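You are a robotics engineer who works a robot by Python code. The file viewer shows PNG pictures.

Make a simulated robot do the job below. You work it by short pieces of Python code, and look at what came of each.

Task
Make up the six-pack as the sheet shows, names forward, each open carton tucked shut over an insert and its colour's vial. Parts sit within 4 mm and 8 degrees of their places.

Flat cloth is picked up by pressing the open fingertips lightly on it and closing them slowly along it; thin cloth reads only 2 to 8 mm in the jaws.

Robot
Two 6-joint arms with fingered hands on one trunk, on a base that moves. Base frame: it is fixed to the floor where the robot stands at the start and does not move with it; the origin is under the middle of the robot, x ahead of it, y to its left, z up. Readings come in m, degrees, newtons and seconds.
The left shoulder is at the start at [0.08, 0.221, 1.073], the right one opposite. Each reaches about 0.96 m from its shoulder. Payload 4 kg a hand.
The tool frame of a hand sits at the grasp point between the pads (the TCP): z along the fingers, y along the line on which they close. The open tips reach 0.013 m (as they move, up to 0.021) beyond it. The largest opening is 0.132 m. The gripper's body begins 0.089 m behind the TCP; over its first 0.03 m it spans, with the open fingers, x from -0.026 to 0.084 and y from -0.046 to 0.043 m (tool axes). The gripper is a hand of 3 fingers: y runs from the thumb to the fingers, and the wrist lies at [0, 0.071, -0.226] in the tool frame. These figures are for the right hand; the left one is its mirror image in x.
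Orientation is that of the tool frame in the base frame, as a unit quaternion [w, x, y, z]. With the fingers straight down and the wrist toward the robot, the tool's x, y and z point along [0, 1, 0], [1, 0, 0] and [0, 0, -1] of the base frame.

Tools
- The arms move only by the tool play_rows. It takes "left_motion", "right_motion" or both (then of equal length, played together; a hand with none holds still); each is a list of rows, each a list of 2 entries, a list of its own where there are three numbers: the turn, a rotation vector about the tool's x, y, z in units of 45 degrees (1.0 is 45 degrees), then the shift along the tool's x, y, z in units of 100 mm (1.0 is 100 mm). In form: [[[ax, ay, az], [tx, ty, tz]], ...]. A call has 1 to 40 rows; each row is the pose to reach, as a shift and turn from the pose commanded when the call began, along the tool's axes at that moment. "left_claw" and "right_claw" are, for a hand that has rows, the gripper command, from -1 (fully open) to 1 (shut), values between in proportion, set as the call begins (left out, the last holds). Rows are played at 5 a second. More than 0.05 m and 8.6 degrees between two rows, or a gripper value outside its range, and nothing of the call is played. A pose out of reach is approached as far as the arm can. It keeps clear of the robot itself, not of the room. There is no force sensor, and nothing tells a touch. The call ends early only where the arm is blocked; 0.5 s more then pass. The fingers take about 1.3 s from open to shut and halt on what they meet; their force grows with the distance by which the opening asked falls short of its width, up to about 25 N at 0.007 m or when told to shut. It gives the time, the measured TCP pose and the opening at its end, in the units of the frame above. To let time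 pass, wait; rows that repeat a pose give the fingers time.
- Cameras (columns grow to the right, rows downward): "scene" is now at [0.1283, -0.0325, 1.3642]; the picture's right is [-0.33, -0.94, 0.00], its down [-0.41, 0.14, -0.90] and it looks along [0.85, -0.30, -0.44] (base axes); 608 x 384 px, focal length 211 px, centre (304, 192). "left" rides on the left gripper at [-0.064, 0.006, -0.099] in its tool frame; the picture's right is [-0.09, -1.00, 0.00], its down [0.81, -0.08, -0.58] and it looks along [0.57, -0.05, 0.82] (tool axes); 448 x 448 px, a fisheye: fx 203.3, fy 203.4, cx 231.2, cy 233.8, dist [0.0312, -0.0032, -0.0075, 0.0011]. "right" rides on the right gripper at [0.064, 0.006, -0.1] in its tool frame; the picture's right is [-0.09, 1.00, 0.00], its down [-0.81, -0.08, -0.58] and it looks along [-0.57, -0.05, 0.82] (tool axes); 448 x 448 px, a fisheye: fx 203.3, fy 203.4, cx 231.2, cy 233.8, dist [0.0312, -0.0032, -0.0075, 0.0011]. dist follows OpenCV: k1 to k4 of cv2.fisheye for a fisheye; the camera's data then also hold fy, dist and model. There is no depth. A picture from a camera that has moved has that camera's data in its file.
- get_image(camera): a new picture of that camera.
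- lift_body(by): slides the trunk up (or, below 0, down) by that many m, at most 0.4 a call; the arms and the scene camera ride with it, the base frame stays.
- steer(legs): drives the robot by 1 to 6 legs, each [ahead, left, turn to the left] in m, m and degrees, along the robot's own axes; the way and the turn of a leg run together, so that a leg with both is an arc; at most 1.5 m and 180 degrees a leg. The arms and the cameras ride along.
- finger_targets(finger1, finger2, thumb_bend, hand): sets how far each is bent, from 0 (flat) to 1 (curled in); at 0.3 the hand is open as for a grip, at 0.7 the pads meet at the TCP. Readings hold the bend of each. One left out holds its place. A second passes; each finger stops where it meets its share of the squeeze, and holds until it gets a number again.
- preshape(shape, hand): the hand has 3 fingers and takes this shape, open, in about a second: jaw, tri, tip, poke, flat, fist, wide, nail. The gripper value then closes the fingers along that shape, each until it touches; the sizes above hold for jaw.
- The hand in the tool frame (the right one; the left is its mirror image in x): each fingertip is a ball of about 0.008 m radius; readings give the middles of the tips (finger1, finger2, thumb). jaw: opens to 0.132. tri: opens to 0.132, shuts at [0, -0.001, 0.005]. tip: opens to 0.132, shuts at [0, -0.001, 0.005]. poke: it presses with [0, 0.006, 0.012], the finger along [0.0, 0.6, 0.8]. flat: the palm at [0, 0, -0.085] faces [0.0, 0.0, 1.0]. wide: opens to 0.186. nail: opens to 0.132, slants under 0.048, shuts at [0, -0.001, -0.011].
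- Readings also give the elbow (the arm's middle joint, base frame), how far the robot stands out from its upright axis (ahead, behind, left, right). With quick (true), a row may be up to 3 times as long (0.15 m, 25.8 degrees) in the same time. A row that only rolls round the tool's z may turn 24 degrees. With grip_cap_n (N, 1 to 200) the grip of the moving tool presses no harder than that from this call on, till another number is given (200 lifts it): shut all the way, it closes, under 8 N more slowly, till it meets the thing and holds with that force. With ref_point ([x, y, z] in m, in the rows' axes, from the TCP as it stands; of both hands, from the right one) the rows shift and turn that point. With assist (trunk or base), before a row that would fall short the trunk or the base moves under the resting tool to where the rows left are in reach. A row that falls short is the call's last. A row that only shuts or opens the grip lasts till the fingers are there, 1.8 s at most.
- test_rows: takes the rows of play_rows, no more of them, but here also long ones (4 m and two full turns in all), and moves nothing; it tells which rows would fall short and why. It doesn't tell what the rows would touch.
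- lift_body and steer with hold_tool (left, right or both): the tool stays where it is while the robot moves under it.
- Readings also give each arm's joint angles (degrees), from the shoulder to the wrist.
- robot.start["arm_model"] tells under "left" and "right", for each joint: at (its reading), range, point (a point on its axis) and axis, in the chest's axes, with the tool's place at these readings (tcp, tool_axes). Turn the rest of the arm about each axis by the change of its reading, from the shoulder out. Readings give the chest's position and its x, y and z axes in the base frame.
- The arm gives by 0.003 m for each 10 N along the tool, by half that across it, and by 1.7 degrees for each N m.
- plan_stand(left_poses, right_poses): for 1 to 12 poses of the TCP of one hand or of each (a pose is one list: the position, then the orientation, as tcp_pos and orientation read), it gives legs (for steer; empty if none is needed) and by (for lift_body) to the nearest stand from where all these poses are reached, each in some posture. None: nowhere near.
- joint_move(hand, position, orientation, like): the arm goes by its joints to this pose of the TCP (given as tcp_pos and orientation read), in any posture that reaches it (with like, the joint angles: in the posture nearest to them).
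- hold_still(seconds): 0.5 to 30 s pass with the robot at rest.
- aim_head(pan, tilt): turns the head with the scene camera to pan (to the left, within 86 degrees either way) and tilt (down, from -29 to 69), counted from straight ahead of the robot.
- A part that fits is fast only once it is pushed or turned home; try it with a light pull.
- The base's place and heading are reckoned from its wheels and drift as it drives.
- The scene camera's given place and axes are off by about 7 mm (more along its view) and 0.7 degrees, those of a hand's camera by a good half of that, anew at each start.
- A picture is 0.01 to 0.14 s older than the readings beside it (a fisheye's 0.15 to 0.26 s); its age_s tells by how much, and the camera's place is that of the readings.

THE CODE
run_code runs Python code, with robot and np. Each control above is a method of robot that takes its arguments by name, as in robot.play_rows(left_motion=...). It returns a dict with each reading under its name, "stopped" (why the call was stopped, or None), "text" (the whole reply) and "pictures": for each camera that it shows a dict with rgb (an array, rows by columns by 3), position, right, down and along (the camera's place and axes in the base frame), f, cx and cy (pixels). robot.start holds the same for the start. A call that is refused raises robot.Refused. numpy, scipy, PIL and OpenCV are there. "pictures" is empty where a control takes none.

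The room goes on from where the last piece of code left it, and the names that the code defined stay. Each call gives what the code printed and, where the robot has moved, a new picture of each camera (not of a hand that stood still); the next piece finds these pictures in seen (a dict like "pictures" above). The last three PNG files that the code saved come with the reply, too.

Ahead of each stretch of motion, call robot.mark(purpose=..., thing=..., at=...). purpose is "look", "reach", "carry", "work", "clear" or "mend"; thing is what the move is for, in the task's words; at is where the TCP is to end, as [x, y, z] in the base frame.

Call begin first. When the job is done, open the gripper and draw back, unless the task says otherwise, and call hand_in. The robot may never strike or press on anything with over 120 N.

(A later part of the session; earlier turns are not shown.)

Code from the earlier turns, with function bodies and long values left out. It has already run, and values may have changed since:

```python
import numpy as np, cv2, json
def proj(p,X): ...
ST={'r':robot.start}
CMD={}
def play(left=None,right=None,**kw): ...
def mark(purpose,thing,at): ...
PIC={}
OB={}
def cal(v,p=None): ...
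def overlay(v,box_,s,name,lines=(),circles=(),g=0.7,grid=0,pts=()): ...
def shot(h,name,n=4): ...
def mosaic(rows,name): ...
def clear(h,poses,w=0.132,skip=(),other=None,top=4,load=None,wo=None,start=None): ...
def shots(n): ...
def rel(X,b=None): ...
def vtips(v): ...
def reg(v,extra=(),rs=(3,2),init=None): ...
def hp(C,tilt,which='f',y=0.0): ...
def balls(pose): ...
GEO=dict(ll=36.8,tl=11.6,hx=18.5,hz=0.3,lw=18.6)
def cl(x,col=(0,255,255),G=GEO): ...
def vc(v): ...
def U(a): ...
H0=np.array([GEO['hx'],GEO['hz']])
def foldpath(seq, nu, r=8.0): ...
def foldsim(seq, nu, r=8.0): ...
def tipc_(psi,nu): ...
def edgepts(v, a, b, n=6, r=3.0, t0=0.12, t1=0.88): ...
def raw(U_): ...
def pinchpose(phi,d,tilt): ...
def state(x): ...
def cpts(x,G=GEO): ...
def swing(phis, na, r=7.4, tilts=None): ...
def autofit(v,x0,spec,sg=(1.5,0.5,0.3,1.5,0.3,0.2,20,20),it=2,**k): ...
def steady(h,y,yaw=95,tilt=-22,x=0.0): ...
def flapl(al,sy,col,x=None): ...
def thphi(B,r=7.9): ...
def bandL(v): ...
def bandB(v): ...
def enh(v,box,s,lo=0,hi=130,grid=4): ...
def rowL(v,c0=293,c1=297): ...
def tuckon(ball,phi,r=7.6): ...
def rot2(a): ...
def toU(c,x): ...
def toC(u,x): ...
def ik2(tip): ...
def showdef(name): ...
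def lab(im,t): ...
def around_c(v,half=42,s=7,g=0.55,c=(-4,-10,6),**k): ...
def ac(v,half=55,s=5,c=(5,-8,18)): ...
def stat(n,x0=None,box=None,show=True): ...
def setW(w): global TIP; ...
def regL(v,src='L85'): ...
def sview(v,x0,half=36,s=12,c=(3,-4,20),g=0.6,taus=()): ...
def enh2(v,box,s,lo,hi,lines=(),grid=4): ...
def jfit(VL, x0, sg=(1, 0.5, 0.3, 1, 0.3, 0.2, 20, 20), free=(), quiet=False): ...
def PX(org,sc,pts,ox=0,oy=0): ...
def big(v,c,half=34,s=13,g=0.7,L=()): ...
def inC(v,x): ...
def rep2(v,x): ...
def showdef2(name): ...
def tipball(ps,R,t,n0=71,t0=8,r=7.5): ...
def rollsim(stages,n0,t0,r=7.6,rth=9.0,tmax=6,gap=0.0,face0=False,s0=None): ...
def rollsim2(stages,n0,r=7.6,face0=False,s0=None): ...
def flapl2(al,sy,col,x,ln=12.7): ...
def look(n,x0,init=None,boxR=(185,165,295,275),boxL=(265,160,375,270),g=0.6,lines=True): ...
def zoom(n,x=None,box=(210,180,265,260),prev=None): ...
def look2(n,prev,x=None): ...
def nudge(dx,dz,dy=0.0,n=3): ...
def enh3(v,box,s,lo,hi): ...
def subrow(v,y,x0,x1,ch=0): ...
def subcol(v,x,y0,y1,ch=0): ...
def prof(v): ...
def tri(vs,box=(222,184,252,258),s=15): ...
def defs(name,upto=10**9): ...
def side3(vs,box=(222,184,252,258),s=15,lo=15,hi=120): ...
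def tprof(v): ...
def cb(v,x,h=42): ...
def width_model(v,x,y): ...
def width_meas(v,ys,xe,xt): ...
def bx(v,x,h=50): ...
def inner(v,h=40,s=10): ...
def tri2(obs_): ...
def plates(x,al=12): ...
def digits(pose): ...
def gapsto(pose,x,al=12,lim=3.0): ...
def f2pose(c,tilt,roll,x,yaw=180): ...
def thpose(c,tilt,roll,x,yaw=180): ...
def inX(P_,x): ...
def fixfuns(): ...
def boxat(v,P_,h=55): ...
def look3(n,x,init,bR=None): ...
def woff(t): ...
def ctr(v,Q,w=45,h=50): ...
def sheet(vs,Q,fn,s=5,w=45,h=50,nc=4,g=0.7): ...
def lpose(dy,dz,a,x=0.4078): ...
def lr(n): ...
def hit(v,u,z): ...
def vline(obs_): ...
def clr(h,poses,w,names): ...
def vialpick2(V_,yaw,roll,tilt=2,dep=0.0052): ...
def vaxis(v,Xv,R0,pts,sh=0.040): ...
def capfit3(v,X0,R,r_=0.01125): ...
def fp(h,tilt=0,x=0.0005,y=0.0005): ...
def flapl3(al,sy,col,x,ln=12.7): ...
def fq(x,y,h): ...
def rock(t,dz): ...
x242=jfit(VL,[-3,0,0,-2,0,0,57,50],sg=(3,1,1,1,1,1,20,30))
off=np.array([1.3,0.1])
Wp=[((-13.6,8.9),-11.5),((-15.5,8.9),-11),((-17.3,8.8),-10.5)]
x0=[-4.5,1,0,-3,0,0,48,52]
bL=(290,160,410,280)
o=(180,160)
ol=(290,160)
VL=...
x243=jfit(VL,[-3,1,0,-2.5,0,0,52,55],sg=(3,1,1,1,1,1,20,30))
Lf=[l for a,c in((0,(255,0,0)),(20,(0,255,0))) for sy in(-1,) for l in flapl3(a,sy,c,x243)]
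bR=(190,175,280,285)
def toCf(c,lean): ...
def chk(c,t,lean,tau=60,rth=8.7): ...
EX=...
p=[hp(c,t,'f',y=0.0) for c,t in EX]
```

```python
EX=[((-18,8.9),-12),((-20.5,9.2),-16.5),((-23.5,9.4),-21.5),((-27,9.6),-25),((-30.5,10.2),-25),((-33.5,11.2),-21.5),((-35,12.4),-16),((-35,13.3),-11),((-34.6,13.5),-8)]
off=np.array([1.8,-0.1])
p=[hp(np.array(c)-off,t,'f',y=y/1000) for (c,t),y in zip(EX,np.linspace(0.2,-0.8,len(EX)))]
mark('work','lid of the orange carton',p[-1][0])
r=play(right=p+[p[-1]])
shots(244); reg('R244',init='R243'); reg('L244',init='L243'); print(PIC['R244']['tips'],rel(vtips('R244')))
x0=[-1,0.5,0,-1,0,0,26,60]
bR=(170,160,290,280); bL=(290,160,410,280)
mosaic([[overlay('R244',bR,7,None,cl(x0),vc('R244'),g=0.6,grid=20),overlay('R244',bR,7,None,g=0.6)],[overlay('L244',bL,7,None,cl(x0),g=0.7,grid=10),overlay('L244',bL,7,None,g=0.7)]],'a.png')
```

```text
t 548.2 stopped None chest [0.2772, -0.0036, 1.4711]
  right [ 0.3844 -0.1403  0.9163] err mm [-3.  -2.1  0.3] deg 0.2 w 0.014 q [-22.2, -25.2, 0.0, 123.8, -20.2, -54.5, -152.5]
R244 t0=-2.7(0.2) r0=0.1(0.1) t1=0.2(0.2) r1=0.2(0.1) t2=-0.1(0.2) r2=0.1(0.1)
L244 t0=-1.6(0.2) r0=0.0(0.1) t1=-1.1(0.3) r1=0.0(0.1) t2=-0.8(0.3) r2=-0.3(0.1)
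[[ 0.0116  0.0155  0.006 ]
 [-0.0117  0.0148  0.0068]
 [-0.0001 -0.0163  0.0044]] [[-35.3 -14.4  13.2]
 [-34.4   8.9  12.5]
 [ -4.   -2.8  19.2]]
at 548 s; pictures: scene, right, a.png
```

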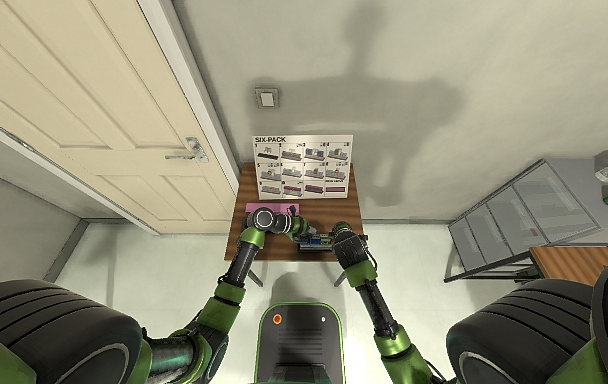

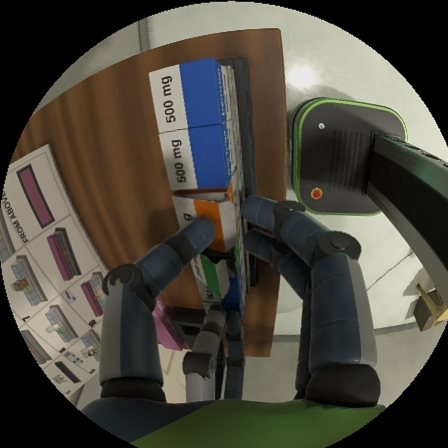

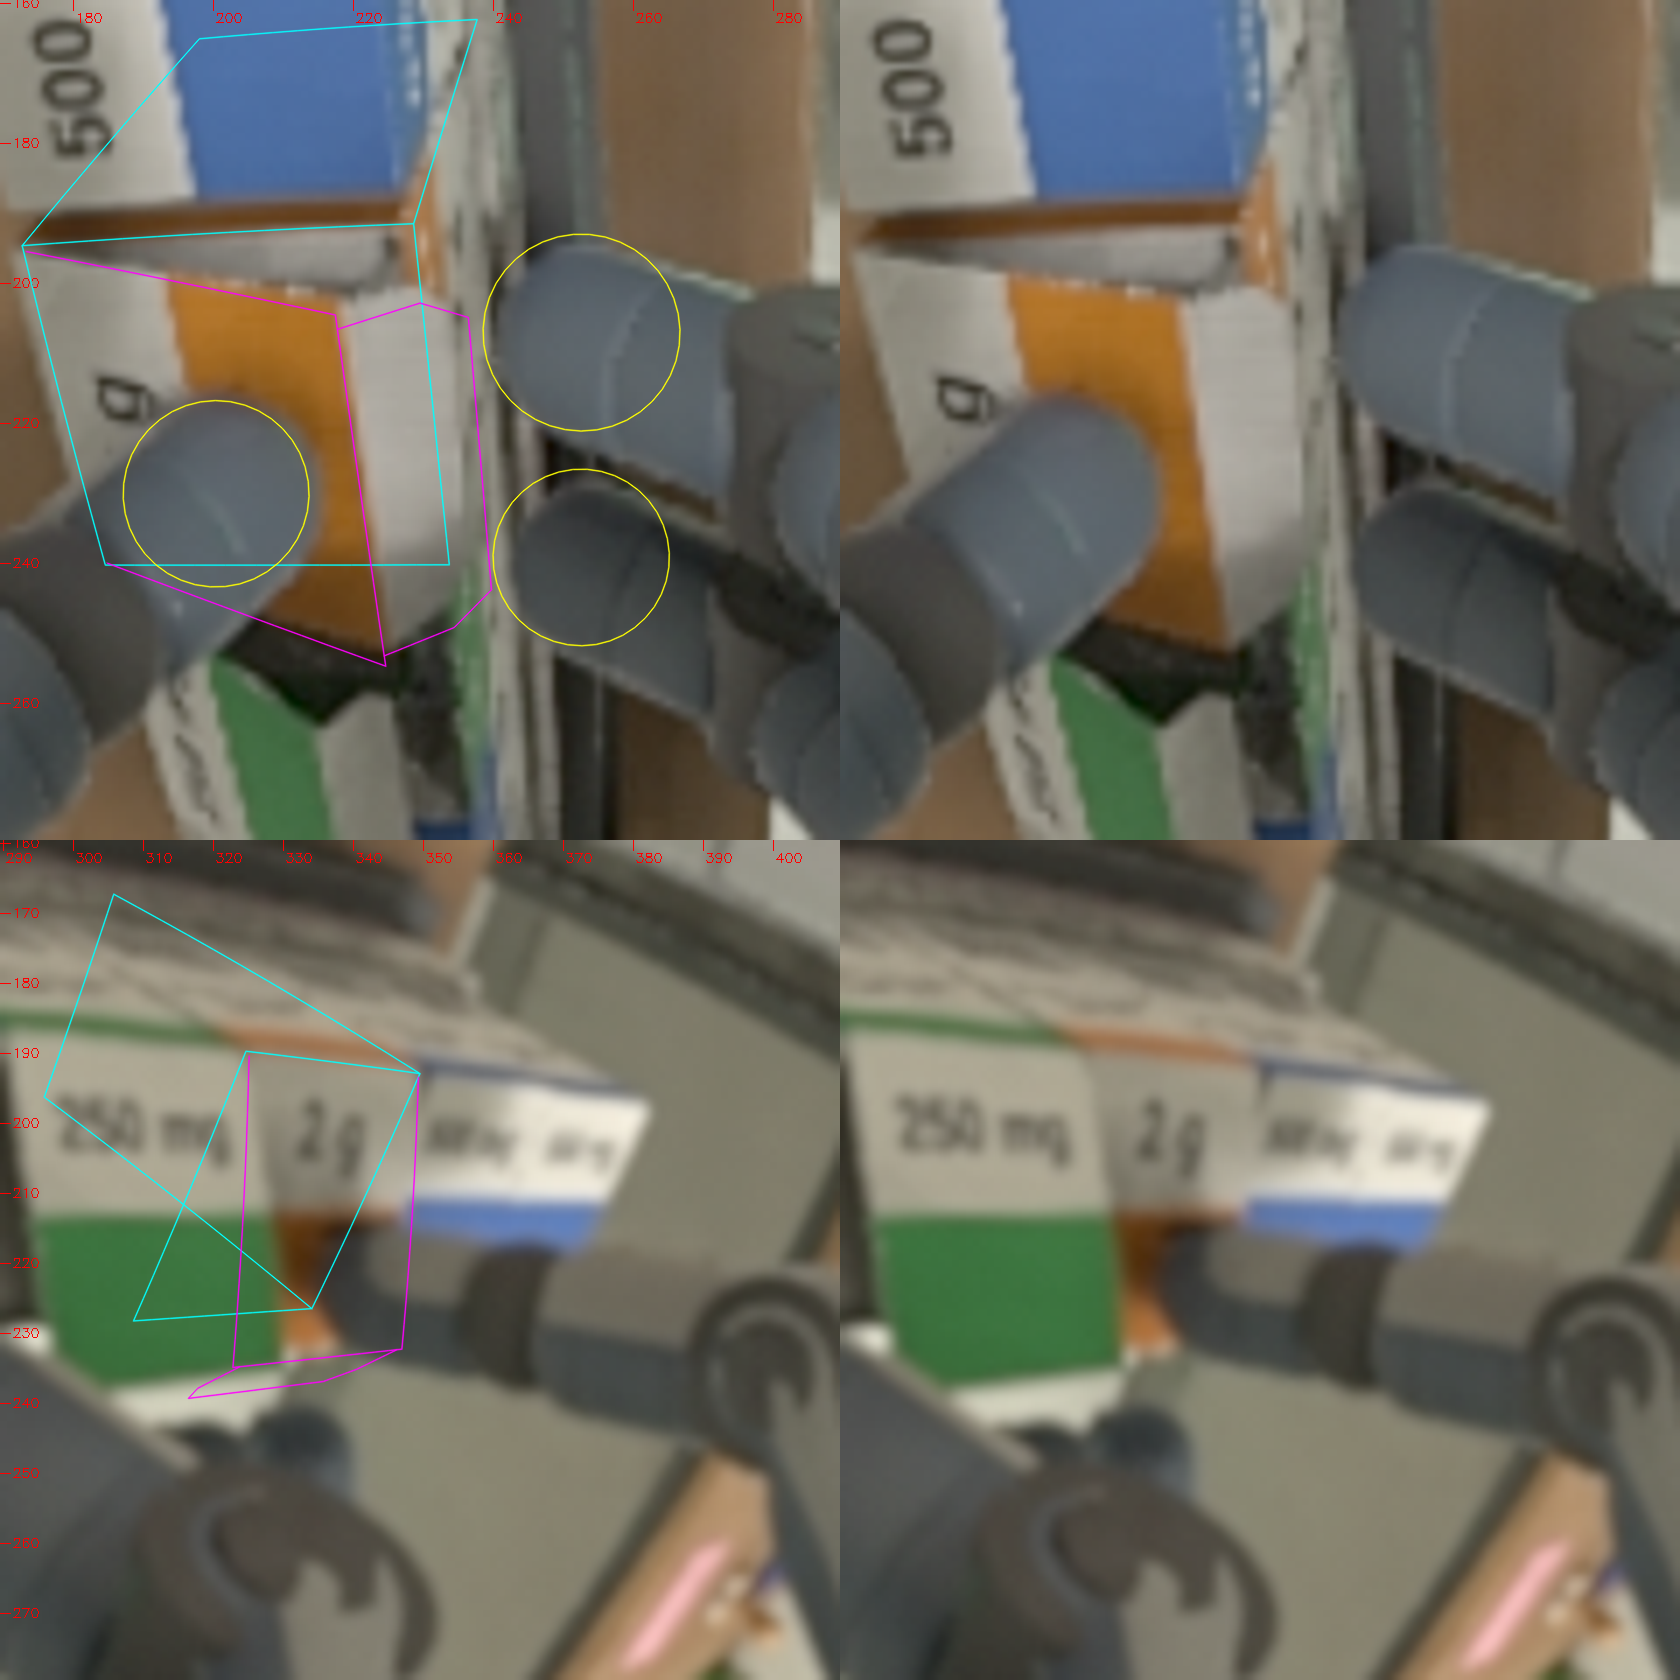

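```python
showdef2('tprof'); showdef2('subrow'); showdef2('side3')
o=(170,160)
VL={'R244':{'BRT-FRT':PX(o,7,[(900,241),(1050,232),(1220,225)],840),'eL-eR':PX(o,7,[(1181,320),(1203,480),(1228,635)],840),'tL-tR':PX(o,7,[(1288,330),(1295,430),(1302,520)],840),'nR-mR':PX(o,7,[(1200,300),(1245,288)],840),'hR-eR':PX(o,7,[(900,255),(1010,272),(1150,293)],840),'hR-hL':PX(o,7,[(865,280),(885,380),(908,470)],840),'hL-eL':PX(o,7,[(1120,618),(1215,648)],840),'nL-mL':PX(o,7,[(1245,632),(1280,608)],840),'FRT-FLT':PX(o,7,[(1243,235),(1247,275)],840)}}
x244=jfit(VL,[0,0.5,0,0,0,0,22,68],sg=(2,1,0.7,1,1,1,20,30)); rep2('R244',x244)
shot('right','R244a',12)
r=robot.hold_still(seconds=4); ST['r']=r
shot('right','R245',12); shot('left','L245',6); reg('R245',init='R244')
bR=(205,185,255,260)
mosaic([[overlay('R244a',bR,12,None,cl(x244),g=0.6,grid=10),overlay('R244a',bR,12,None,g=0.6,grid=10),overlay('R245',bR,12,None,g=0.6,grid=10)]],'a.png')
for v in('R244a','R245'): print(v,np.round(PIC[v]['rgb'][218:228,216:242].astype(float).mean((0,2))).astype(int).tolist())
```

```text
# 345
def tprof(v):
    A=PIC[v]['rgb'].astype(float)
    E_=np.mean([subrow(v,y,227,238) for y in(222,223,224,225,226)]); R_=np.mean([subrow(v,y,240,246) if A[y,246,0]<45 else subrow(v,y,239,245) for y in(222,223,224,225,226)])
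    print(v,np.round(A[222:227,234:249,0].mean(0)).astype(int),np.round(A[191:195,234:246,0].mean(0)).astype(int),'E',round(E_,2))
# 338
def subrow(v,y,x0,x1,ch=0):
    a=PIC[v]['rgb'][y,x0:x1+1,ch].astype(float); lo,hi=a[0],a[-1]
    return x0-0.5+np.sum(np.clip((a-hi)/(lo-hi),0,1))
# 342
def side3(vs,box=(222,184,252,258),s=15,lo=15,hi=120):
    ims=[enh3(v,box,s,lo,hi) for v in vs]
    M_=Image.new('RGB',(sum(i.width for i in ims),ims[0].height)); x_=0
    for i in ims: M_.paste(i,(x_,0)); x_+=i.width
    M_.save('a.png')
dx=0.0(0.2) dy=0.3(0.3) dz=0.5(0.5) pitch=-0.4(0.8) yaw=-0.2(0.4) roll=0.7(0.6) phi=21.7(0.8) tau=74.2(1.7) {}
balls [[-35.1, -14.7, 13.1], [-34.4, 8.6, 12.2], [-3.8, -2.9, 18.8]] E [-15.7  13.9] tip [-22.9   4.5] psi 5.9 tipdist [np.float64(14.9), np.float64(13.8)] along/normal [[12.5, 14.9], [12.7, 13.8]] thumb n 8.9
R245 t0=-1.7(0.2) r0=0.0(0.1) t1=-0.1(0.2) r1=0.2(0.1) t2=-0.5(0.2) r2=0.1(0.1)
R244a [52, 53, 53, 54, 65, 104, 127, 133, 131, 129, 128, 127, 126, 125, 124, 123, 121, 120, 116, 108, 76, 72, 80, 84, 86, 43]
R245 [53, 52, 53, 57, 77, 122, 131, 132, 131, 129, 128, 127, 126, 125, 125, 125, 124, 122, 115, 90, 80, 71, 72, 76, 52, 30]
at 552 s; pictures: scene, left, a.png
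```

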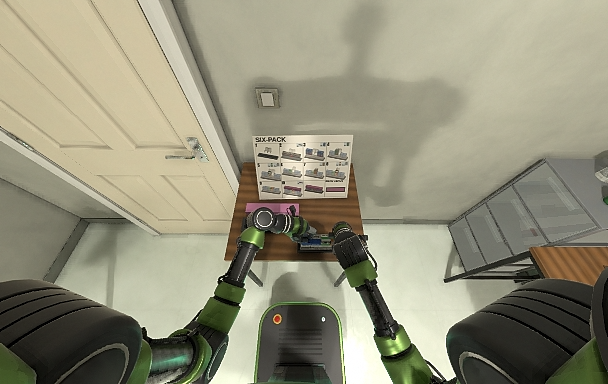

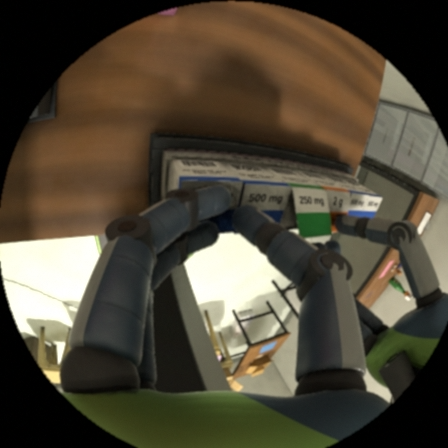

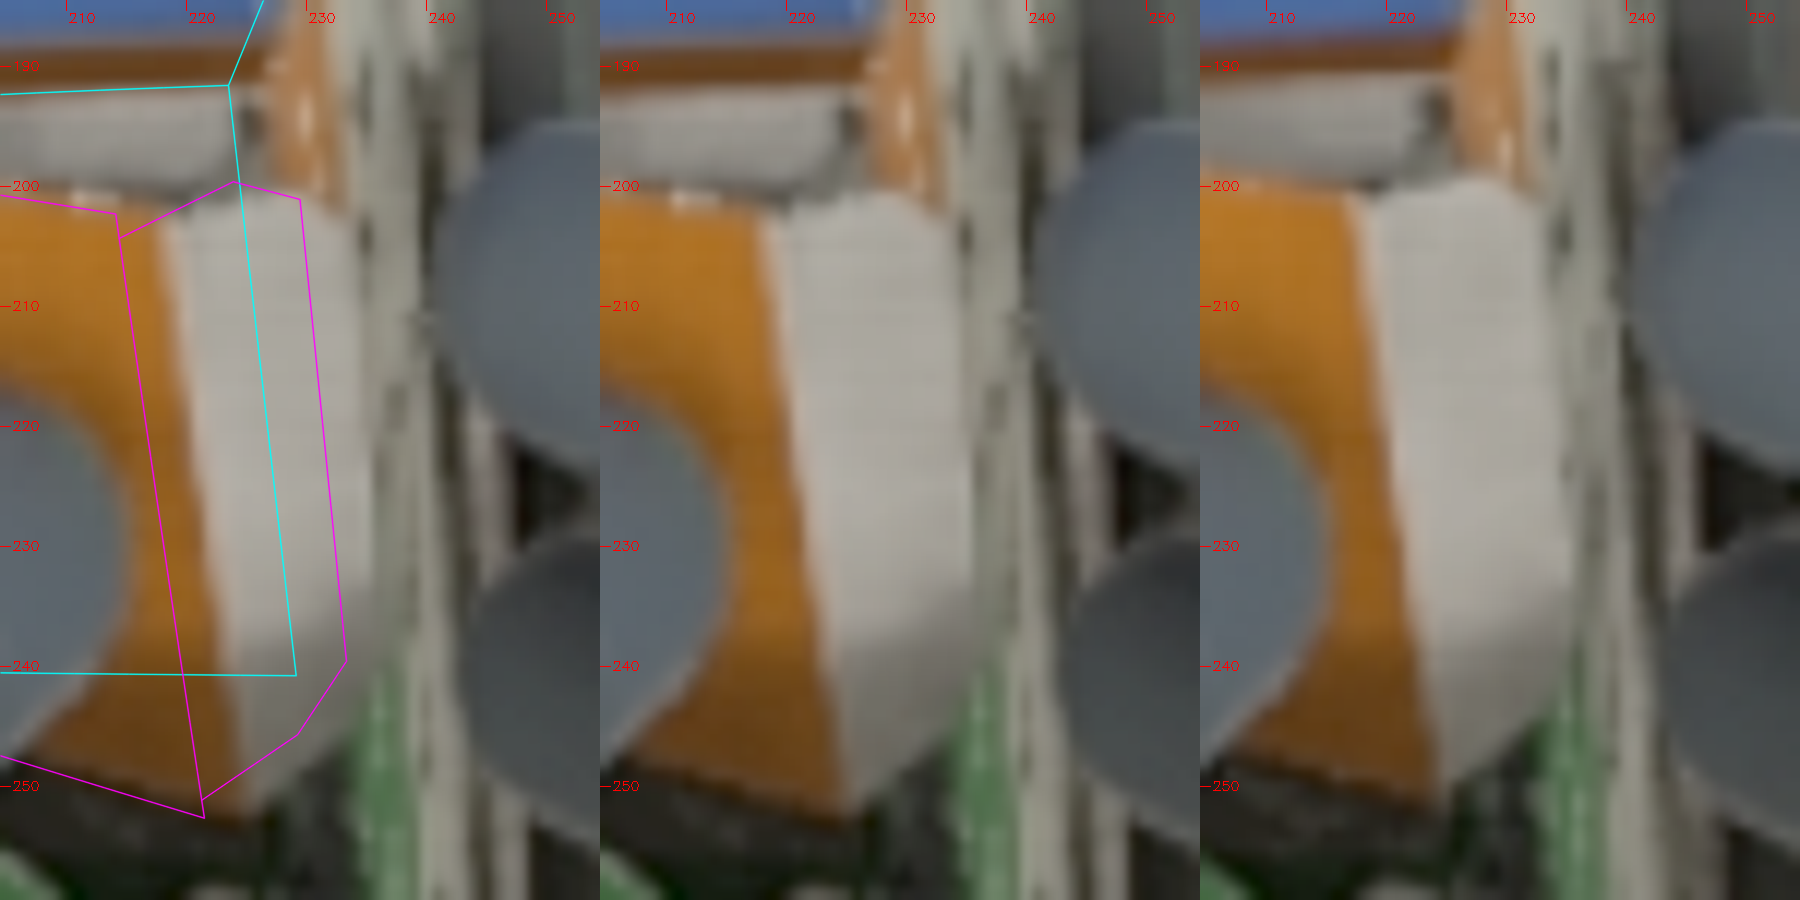

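```python
for v in('L237','L238','L239','L240','L241'): reg(v,init='L233')
def tl_(x,ta,col):
    P=cpts(np.r_[x[:7],ta])[0]; return [(P[a],P[b],col) for a,b in(('nR','mR'),('mR','tR'),('tR','tL'),('tL','mL'),('mL','nL'))]
def ov3(v,x,tas,Q=None,w=40,s=6,g=0.65):
    P=cpts(x)[0]; c=(P['eR']+P['eL'])/2; u=proj(cal(v),c)[0]; b=(int(u[0])-w,int(u[1])-w,int(u[0])+w,int(u[1])+w)
    L=[(P['eR'],P['eL'],(0,255,255)),(P['hR'],P['eR'],(0,255,255)),(P['hL'],P['eL'],(0,255,255)),(P['hL'],P['hR'],(0,255,255))]
    for ta,col in zip(tas,((255,0,0),(0,255,0),(0,0,255))): L+=tl_(x,ta,col)
    return overlay(v,b,s,None,L,g=g)
X={238:[-5.4,0.5,0.3,-3.5,0.7,0.6,61.5,50],240:[0.6,0.3,0.3,0,0,0.5,71.5,50],241:[0.3,0.7,0.3,0,0,0.6,64,50],242:x242}
mosaic([[ov3(c+str(n),np.array(X[n],float),(45,60,75)) for n in X] for c in 'RL'],'a.png')
```

```text
L237 t0=-0.4(0.3) r0=0.3(0.1) t1=0.2(0.3) r1=-0.0(0.1) t2=-0.6(0.3) r2=-0.2(0.1)
L238 t0=-0.5(0.2) r0=0.3(0.1) t1=-0.1(0.3) r1=0.0(0.1) t2=-0.7(0.3) r2=-0.2(0.1)
L239 t0=-0.5(0.3) r0=0.5(0.1) t1=0.5(0.3) r1=0.3(0.1) t2=0.6(0.3) r2=-0.4(0.1)
L240 t0=-1.0(0.3) r0=0.1(0.1) t1=-1.0(0.3) r1=-0.1(0.1) t2=0.1(0.3) r2=-0.3(0.1)
L241 t0=-0.2(0.3) r0=0.3(0.1) t1=-0.4(0.3) r1=-0.2(0.1) t2=0.1(0.3) r2=-0.4(0.1)
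at 552 s; pictures: a.png
```

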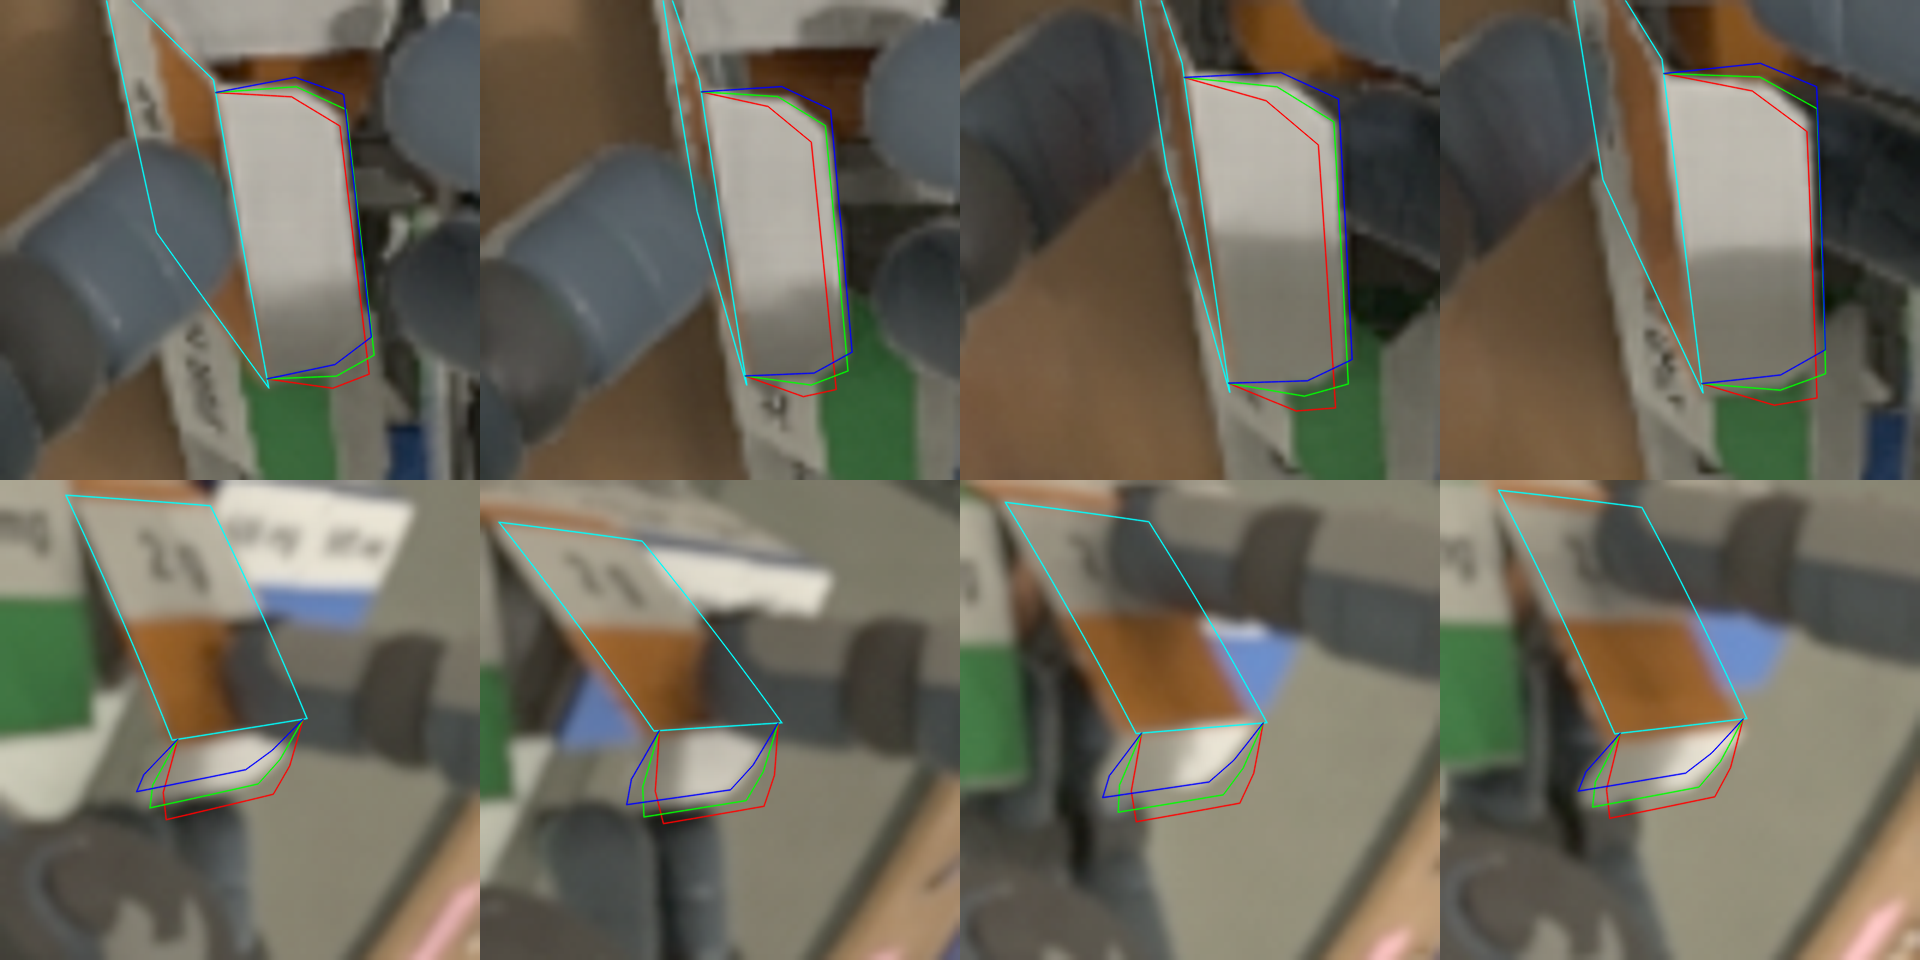

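```python
reg('L235',init='L237')
o=(200,185)
VL={'R237':{'tL-tR':PX(o,10,[(172,240),(178,370),(200,520),(222,680)]),'eL-eR':PX(o,10,[(238,320),(250,400),(262,490)]),'hR-eR':PX(o,10,[(380,72),(470,42),(560,5)]),'nR-mR':PX(o,10,[(300,100),(235,120)])}}
x237=jfit(VL,[0.3,0,0.3,0,0,0.3,128,40],sg=(1,0.7,0.5,1,0.5,0.5,20,30)); rep2('R237',x237)
VL={'R235':{'tL-tR':PX(o,10,[(1422,250),(1440,380),(1465,570),(1482,690)],1200),'hR-eR':PX(o,10,[(1560,65),(1680,10)],1200),'nR-mR':PX(o,10,[(1490,105),(1440,118)],1200)}}
x235=jfit(VL,np.r_[x237[:7],55],sg=(0.3,0.3,0.3,0.3,0.3,0.3,1.5,30)); rep2('R235',x235)
mosaic([[ov3(v,x,(x[7]-15,x[7],x[7]+15),w=45,s=8) for v,x in((c+'235',x235),(c+'237',x237))] for c in 'RL'],'a.png')
```

```text
L235 t0=-0.6(0.3) r0=0.4(0.1) t1=0.3(0.3) r1=0.1(0.1) t2=-0.7(0.3) r2=-0.1(0.1)
dx=1.9(0.9) dy=0.3(0.4) dz=0.5(0.5) pitch=-0.2(1.0) yaw=-0.3(0.5) roll=0.4(0.5) phi=131.4(2.7) tau=41.2(2.4) {'R237:tL-tR': [1.2, -0.1, -0.0, -0.2], 'R237:nR-mR': [-3.7, 0.6]}
balls [[33.8, -14.5, 31.3], [33.4, 10.1, 30.1], [54.9, -1.3, 38.5]] E [42.8 27.9] tip [42.9 39.7] psi 121.7 tipdist [np.float64(12.4), np.float64(13.5)] along/normal [[3.4, -9.0], [2.2, -9.4]] thumb n 2.1
dx=1.7(0.3) dy=-0.2(0.3) dz=0.1(0.3) pitch=-0.2(0.3) yaw=-0.5(0.3) roll=0.6(0.3) phi=127.0(1.1) tau=47.7(2.2) {'R235:hR-eR': [0.2, 1.0], 'R235:nR-mR': [-4.0, 0.6]}
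balls [[33.5, -12.8, 31.3], [33.1, 11.8, 30.0], [47.4, 1.0, 36.0]] E [40.7 29.7] tip [38.5 41.3] psi 116.0 tipdist [np.float64(11.1), np.float64(12.5)] along/normal [[2.9, -6.7], [1.7, -7.4]] thumb n 1.6
at 552 s; pictures: a.png
```

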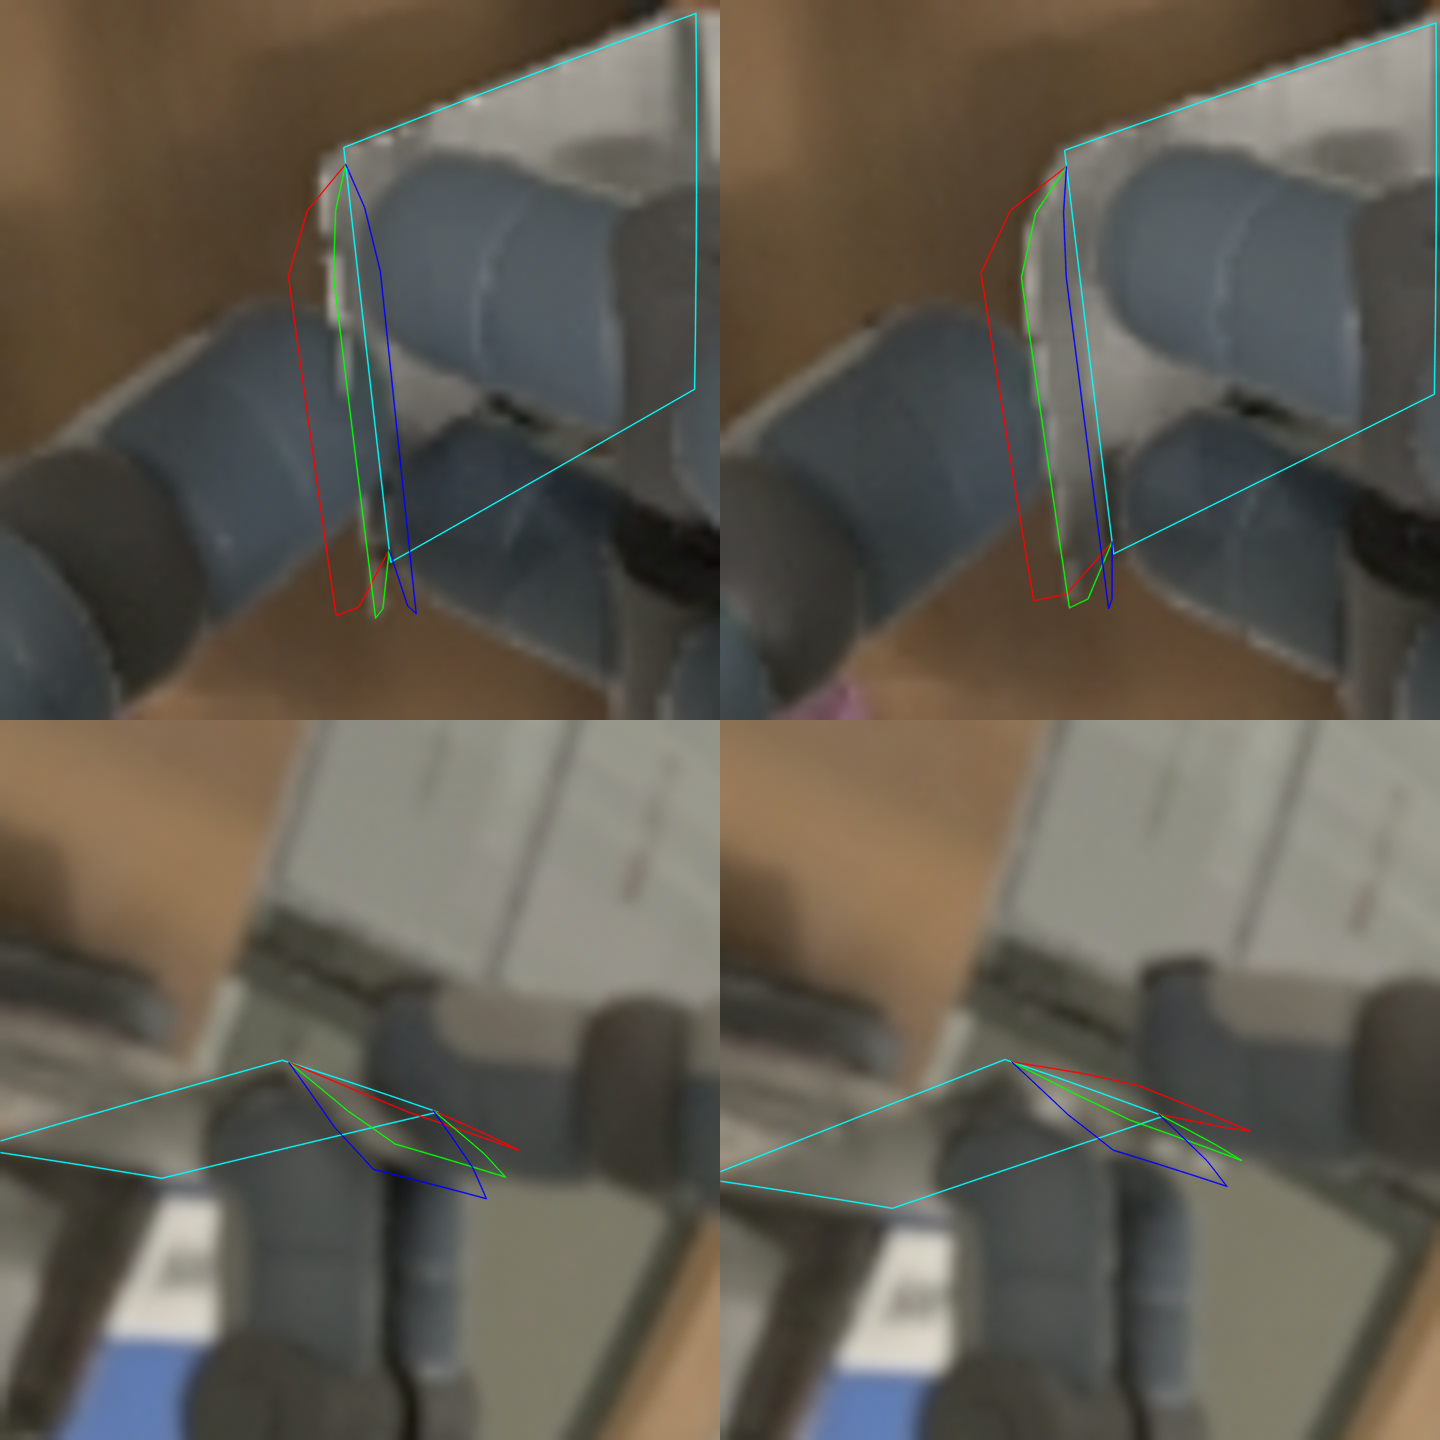

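```python
act=rel(vtips('R245')); off=act[:2,[0,2]].mean(0)-balls(CMD['right'])[0]; print(off,act)
off=np.array([1.2,-0.4])
Wp=[((-33.3,11.9),-10),((-31.3,10.5),-11.6),((-29.1,9.3),-12.5),((-27.6,8.0),-13.8)]
p=[hp(np.array(c)-off,t,'f',y=0.0002) for c,t in Wp]
print([np.round(chk(c,t,0,tau=74,rth=8.9)[:3],1).tolist() for c,t in Wp])
mark('work','tuck flap of the orange carton',p[-1][0])
r=play(right=p+[p[-1]])
shot('right','R246',12); shot('left','L246',6); reg('R246',init='R245'); print(PIC['R246']['tips'],rel(vtips('R246')))
x0=[0,0.3,0.5,0,0,0.7,23,87]
bR=(180,170,280,270)
mosaic([[overlay('R246',bR,9,None,cl(x0),vc('R246'),g=0.6,grid=20),overlay('R246',bR,9,None,g=0.6)]],'a.png')
```

```text
[ 0.75 -0.8 ] [[-36.1 -14.3  13.1]
 [-35.2   9.   12.5]
 [ -4.8  -2.8  19.1]]
[[22.9, 5.0, 11.4], [23.5, 2.4, 8.9], [23.9, -0.2, 6.5], [23.6, -2.0, 4.5]]
t 553.9 stopped None chest [0.2775, -0.0036, 1.471]
  right [ 0.3931 -0.1395  0.9104] err mm [-1.1 -2.3 -1.8] deg 0.2 w 0.014 q [-23.8, -27.1, 0.0, 122.4, -26.4, -47.1, -146.5]
R246 t0=-2.3(0.2) r0=0.0(0.1) t1=-0.2(0.2) r1=0.3(0.1) t2=0.3(0.2) r2=-0.1(0.1)
[[ 0.0116  0.0155  0.006 ]
 [-0.0117  0.0148  0.0068]
 [-0.0001 -0.0163  0.0044]] [[-27.5 -13.5   6.8]
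 [-26.6   9.8   6.3]
 [  3.   -1.8  15.9]]
at 554 s; pictures: scene, right, left, a.png
```

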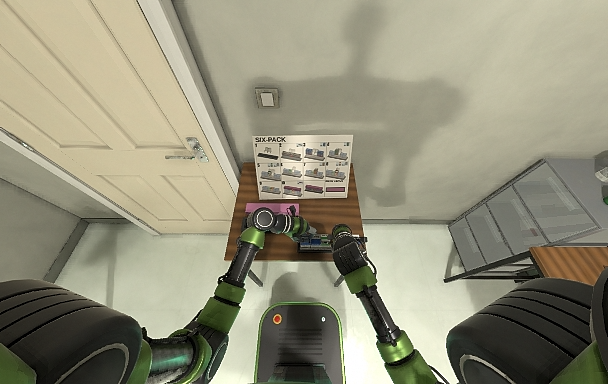

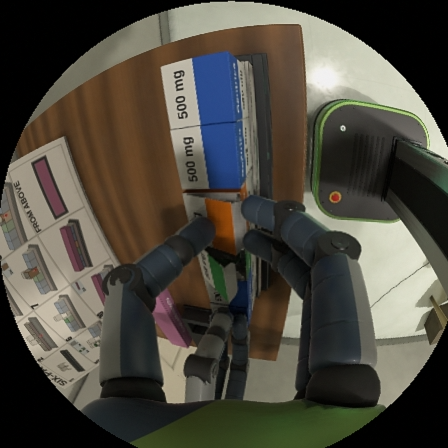

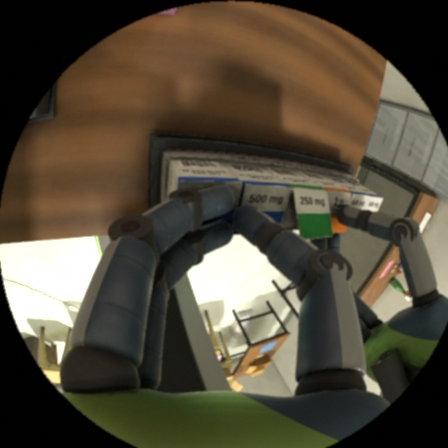

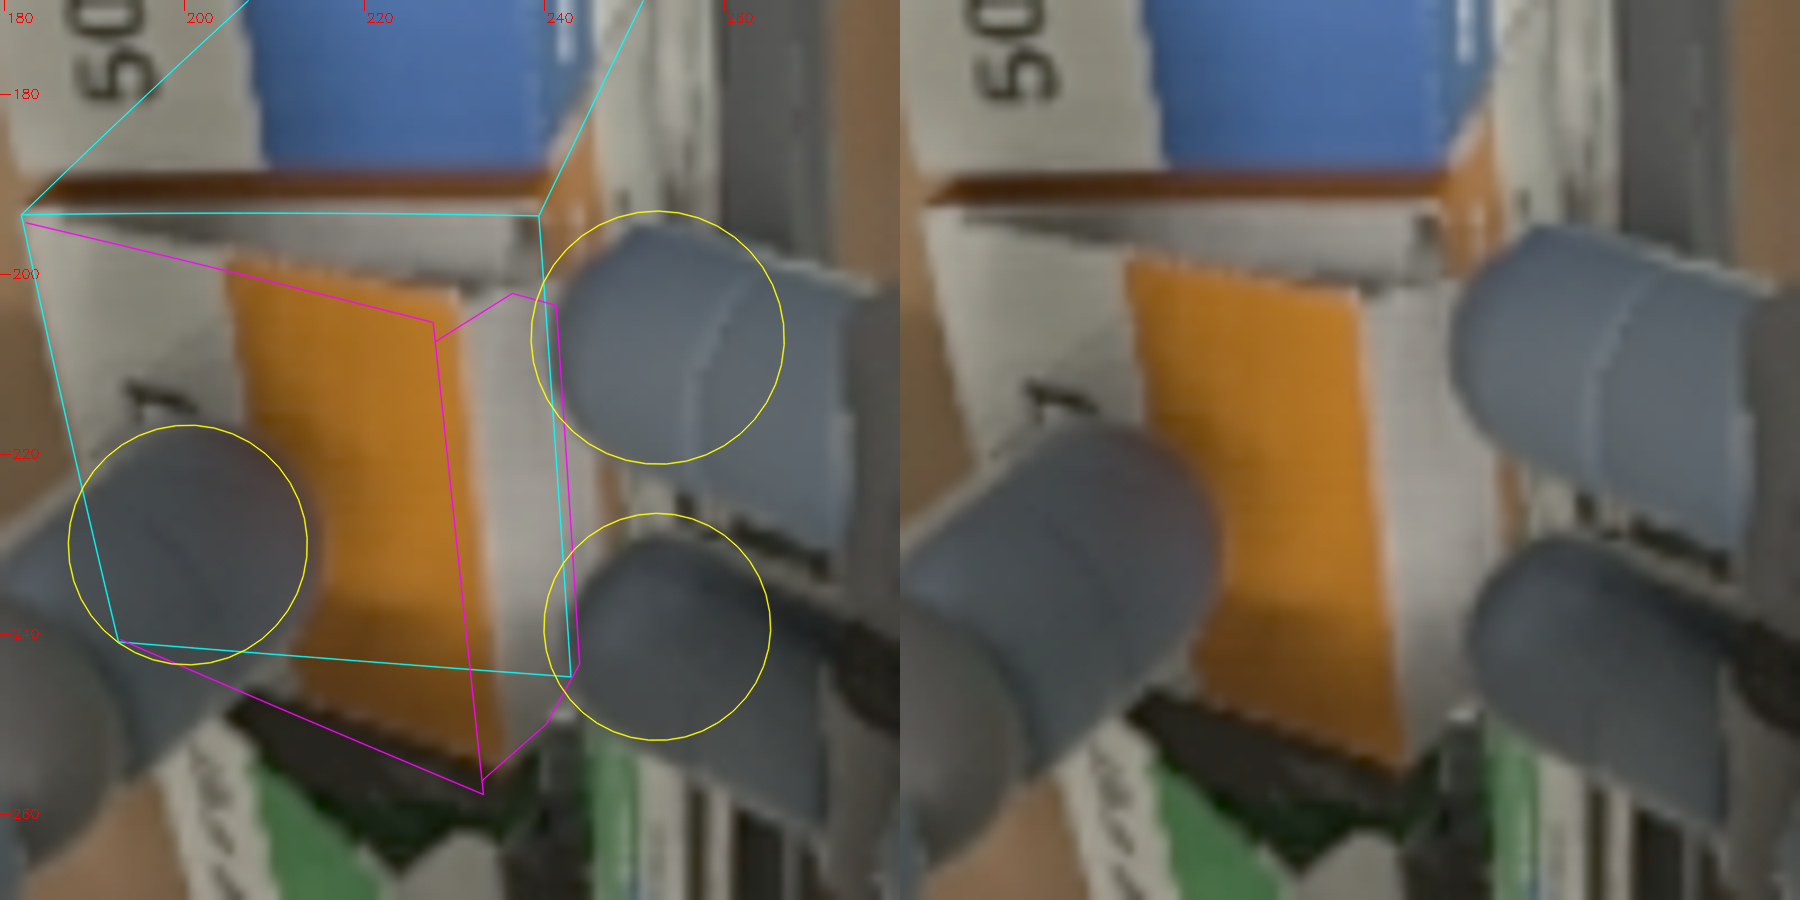

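```python
o=(180,170)
VL={'R246':{'BRT-FRT':PX(o,9,[(980,204),(1200,202),(1420,200)],900),'eL-eR':PX(o,9,[(1360,320),(1381,520),(1402,740)],900),'tL-tR':PX(o,9,[(1499,480),(1501,520),(1503,550)],900),'hR-eR':PX(o,9,[(980,224),(1130,254),(1330,286)],900),'hR-hL':PX(o,9,[(933,250),(955,360),(978,460)],900),'hL-eL':PX(o,9,[(1220,702),(1380,762)],900),'nL-mL':PX(o,9,[(1420,745),(1450,715)],900),'FRT-FLT':PX(o,9,[(1443,215),(1446,260)],900)}}
x246=jfit(VL,[0,0.3,0.5,0,0,0.7,19,78],sg=(2,1,0.5,1,1,0.5,20,30)); rep2('R246',x246)
showdef2('enh3')
print(rel(cal('R246')['position']))
A=PIC['R246']['rgb'].astype(float)
print(np.round(A[222:228,229:251].mean(0)).astype(int).T)
print(np.round(A[193:199,234:249].mean(0)).astype(int).T)
mosaic([[overlay('R246',(222,184,258,260),14,None,cl(x246),g=0.6,grid=10),np.array(enh3('R246',(222,184,258,260),14,20,190))]],'a.png')
```

```text
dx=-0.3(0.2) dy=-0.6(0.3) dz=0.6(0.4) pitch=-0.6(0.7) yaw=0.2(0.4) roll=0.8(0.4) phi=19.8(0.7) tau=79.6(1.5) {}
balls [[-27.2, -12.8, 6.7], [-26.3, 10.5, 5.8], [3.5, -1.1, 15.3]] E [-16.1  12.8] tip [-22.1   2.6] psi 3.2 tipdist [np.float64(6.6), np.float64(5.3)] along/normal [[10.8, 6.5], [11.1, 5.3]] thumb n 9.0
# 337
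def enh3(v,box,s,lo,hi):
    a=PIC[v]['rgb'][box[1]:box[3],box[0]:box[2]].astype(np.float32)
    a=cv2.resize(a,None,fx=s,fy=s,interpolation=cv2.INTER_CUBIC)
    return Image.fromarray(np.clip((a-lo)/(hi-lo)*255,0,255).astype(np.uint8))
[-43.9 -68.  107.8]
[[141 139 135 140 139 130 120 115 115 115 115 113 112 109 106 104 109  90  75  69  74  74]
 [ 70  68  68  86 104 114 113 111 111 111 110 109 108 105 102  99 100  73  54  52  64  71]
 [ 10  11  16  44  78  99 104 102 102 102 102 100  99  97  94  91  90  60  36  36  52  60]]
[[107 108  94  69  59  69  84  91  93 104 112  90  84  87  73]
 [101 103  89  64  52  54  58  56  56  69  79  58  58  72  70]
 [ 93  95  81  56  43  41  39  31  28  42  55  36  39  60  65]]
at 554 s; pictures: a.png
```

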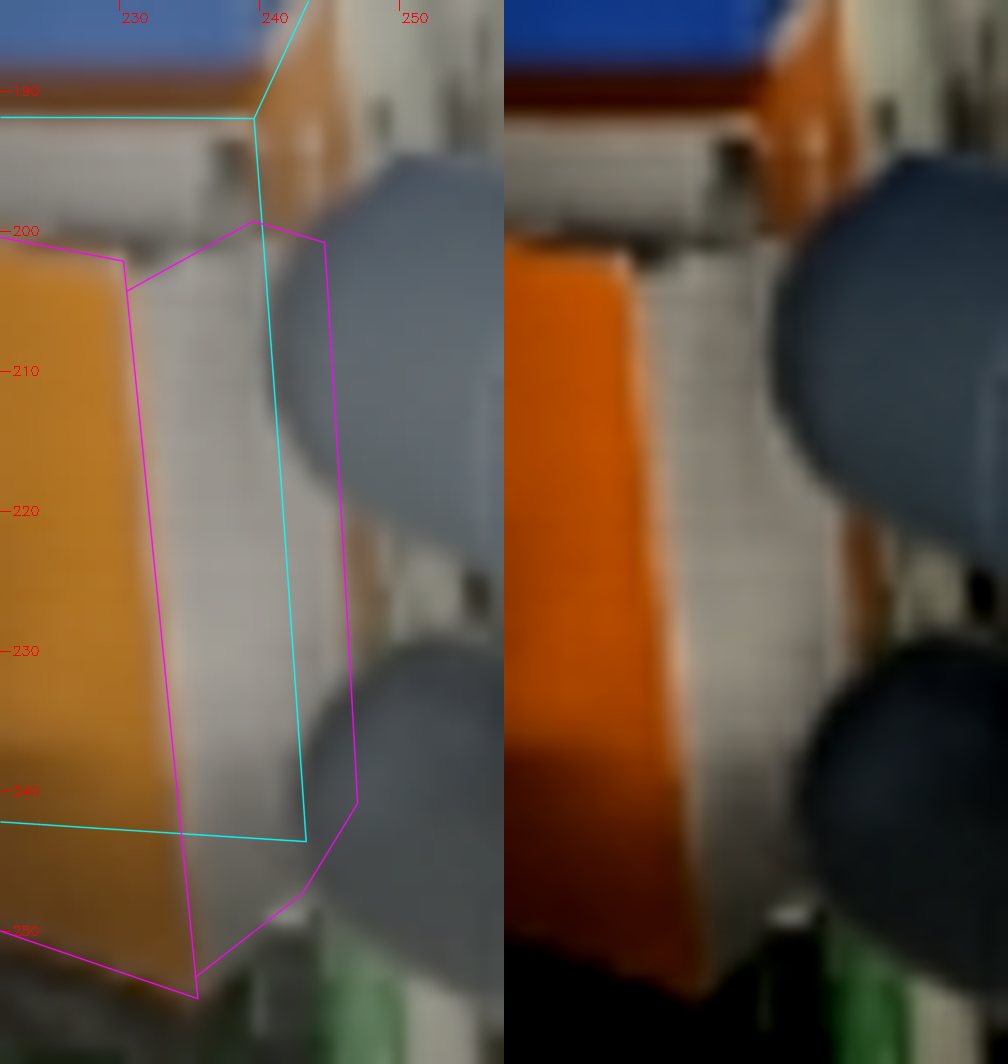

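```python
print(ST['r']['right_bend'])
r=nudge(2.0,0.6,dy=0.3)
shot('right','R247',12); reg('R247',init='R246'); print(PIC['R247']['tips'],rel(vtips('R247')))
def prof2(v):
    A=PIC[v]['rgb'].astype(float)
    print(v,'cols 224..',np.round(A[223:228,224:249].mean(0)[:,[0,2]]).astype(int).T.tolist())
    print(v,'rim 228..',np.round(A[193:198,228:246].mean(0)[:,[0,2]]).astype(int).T.tolist())
prof2('R246'); prof2('R247')
x0=[0,-0.3,0.6,0,0.2,0.8,22.5,92]
b_=(216,184,258,260)
mosaic([[overlay('R247',b_,13,None,cl(x0),g=0.6,grid=10),np.array(enh3('R247',b_,13,20,170)),np.array(enh3('R246',b_,13,20,170))]],'a.png')
```

```text
[0.65, 0.65, 0.66]
t 555.1 stopped None chest [0.2775, -0.0036, 1.471]
  right [ 0.3945 -0.1384  0.9125] err mm [-1.7 -1.5 -0.3] deg 0.2 w 0.014 q [-23.9, -26.8, 0.0, 122.4, -26.4, -47.4, -146.5]
R247 t0=-2.2(0.2) r0=0.0(0.1) t1=-0.5(0.2) r1=0.2(0.1) t2=-0.0(0.2) r2=-0.1(0.1)
[[ 0.0116  0.0155  0.006 ]
 [-0.0117  0.0148  0.0068]
 [-0.0001 -0.0163  0.0044]] [[-25.8 -12.2   7.6]
 [-24.9  11.1   7.1]
 [  4.8  -0.6  16.8]]
R246 cols 224.. [[128, 132, 135, 137, 139, 141, 139, 135, 139, 139, 131, 120, 116, 116, 116, 116, 114, 113, 110, 106, 104, 109, 91, 76, 69], [9, 9, 9, 10, 10, 10, 11, 15, 42, 76, 99, 104, 103, 103, 103, 103, 101, 100, 97, 94, 91, 90, 61, 37, 34]]
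R246 rim 228.. [[103, 105, 107, 107, 107, 108, 109, 110, 97, 69, 58, 68, 86, 93, 95, 107, 117, 94], [88, 90, 92, 92, 93, 93, 94, 96, 83, 56, 40, 39, 39, 31, 28, 43, 56, 34]]
R247 cols 224.. [[122, 125, 128, 129, 130, 130, 129, 126, 122, 124, 127, 110, 104, 104, 105, 106, 105, 106, 105, 103, 102, 92, 79, 81, 85], [8, 9, 9, 9, 10, 10, 10, 11, 21, 53, 88, 91, 92, 93, 93, 94, 93, 94, 93, 91, 84, 60, 35, 31, 36]]
R247 rim 228.. [[99, 100, 101, 102, 102, 101, 101, 98, 100, 102, 103, 90, 51, 53, 66, 80, 89, 93], [88, 89, 90, 91, 91, 90, 90, 87, 89, 91, 92, 81, 42, 41, 43, 38, 29, 29]]
at 555 s; pictures: scene, a.png
```

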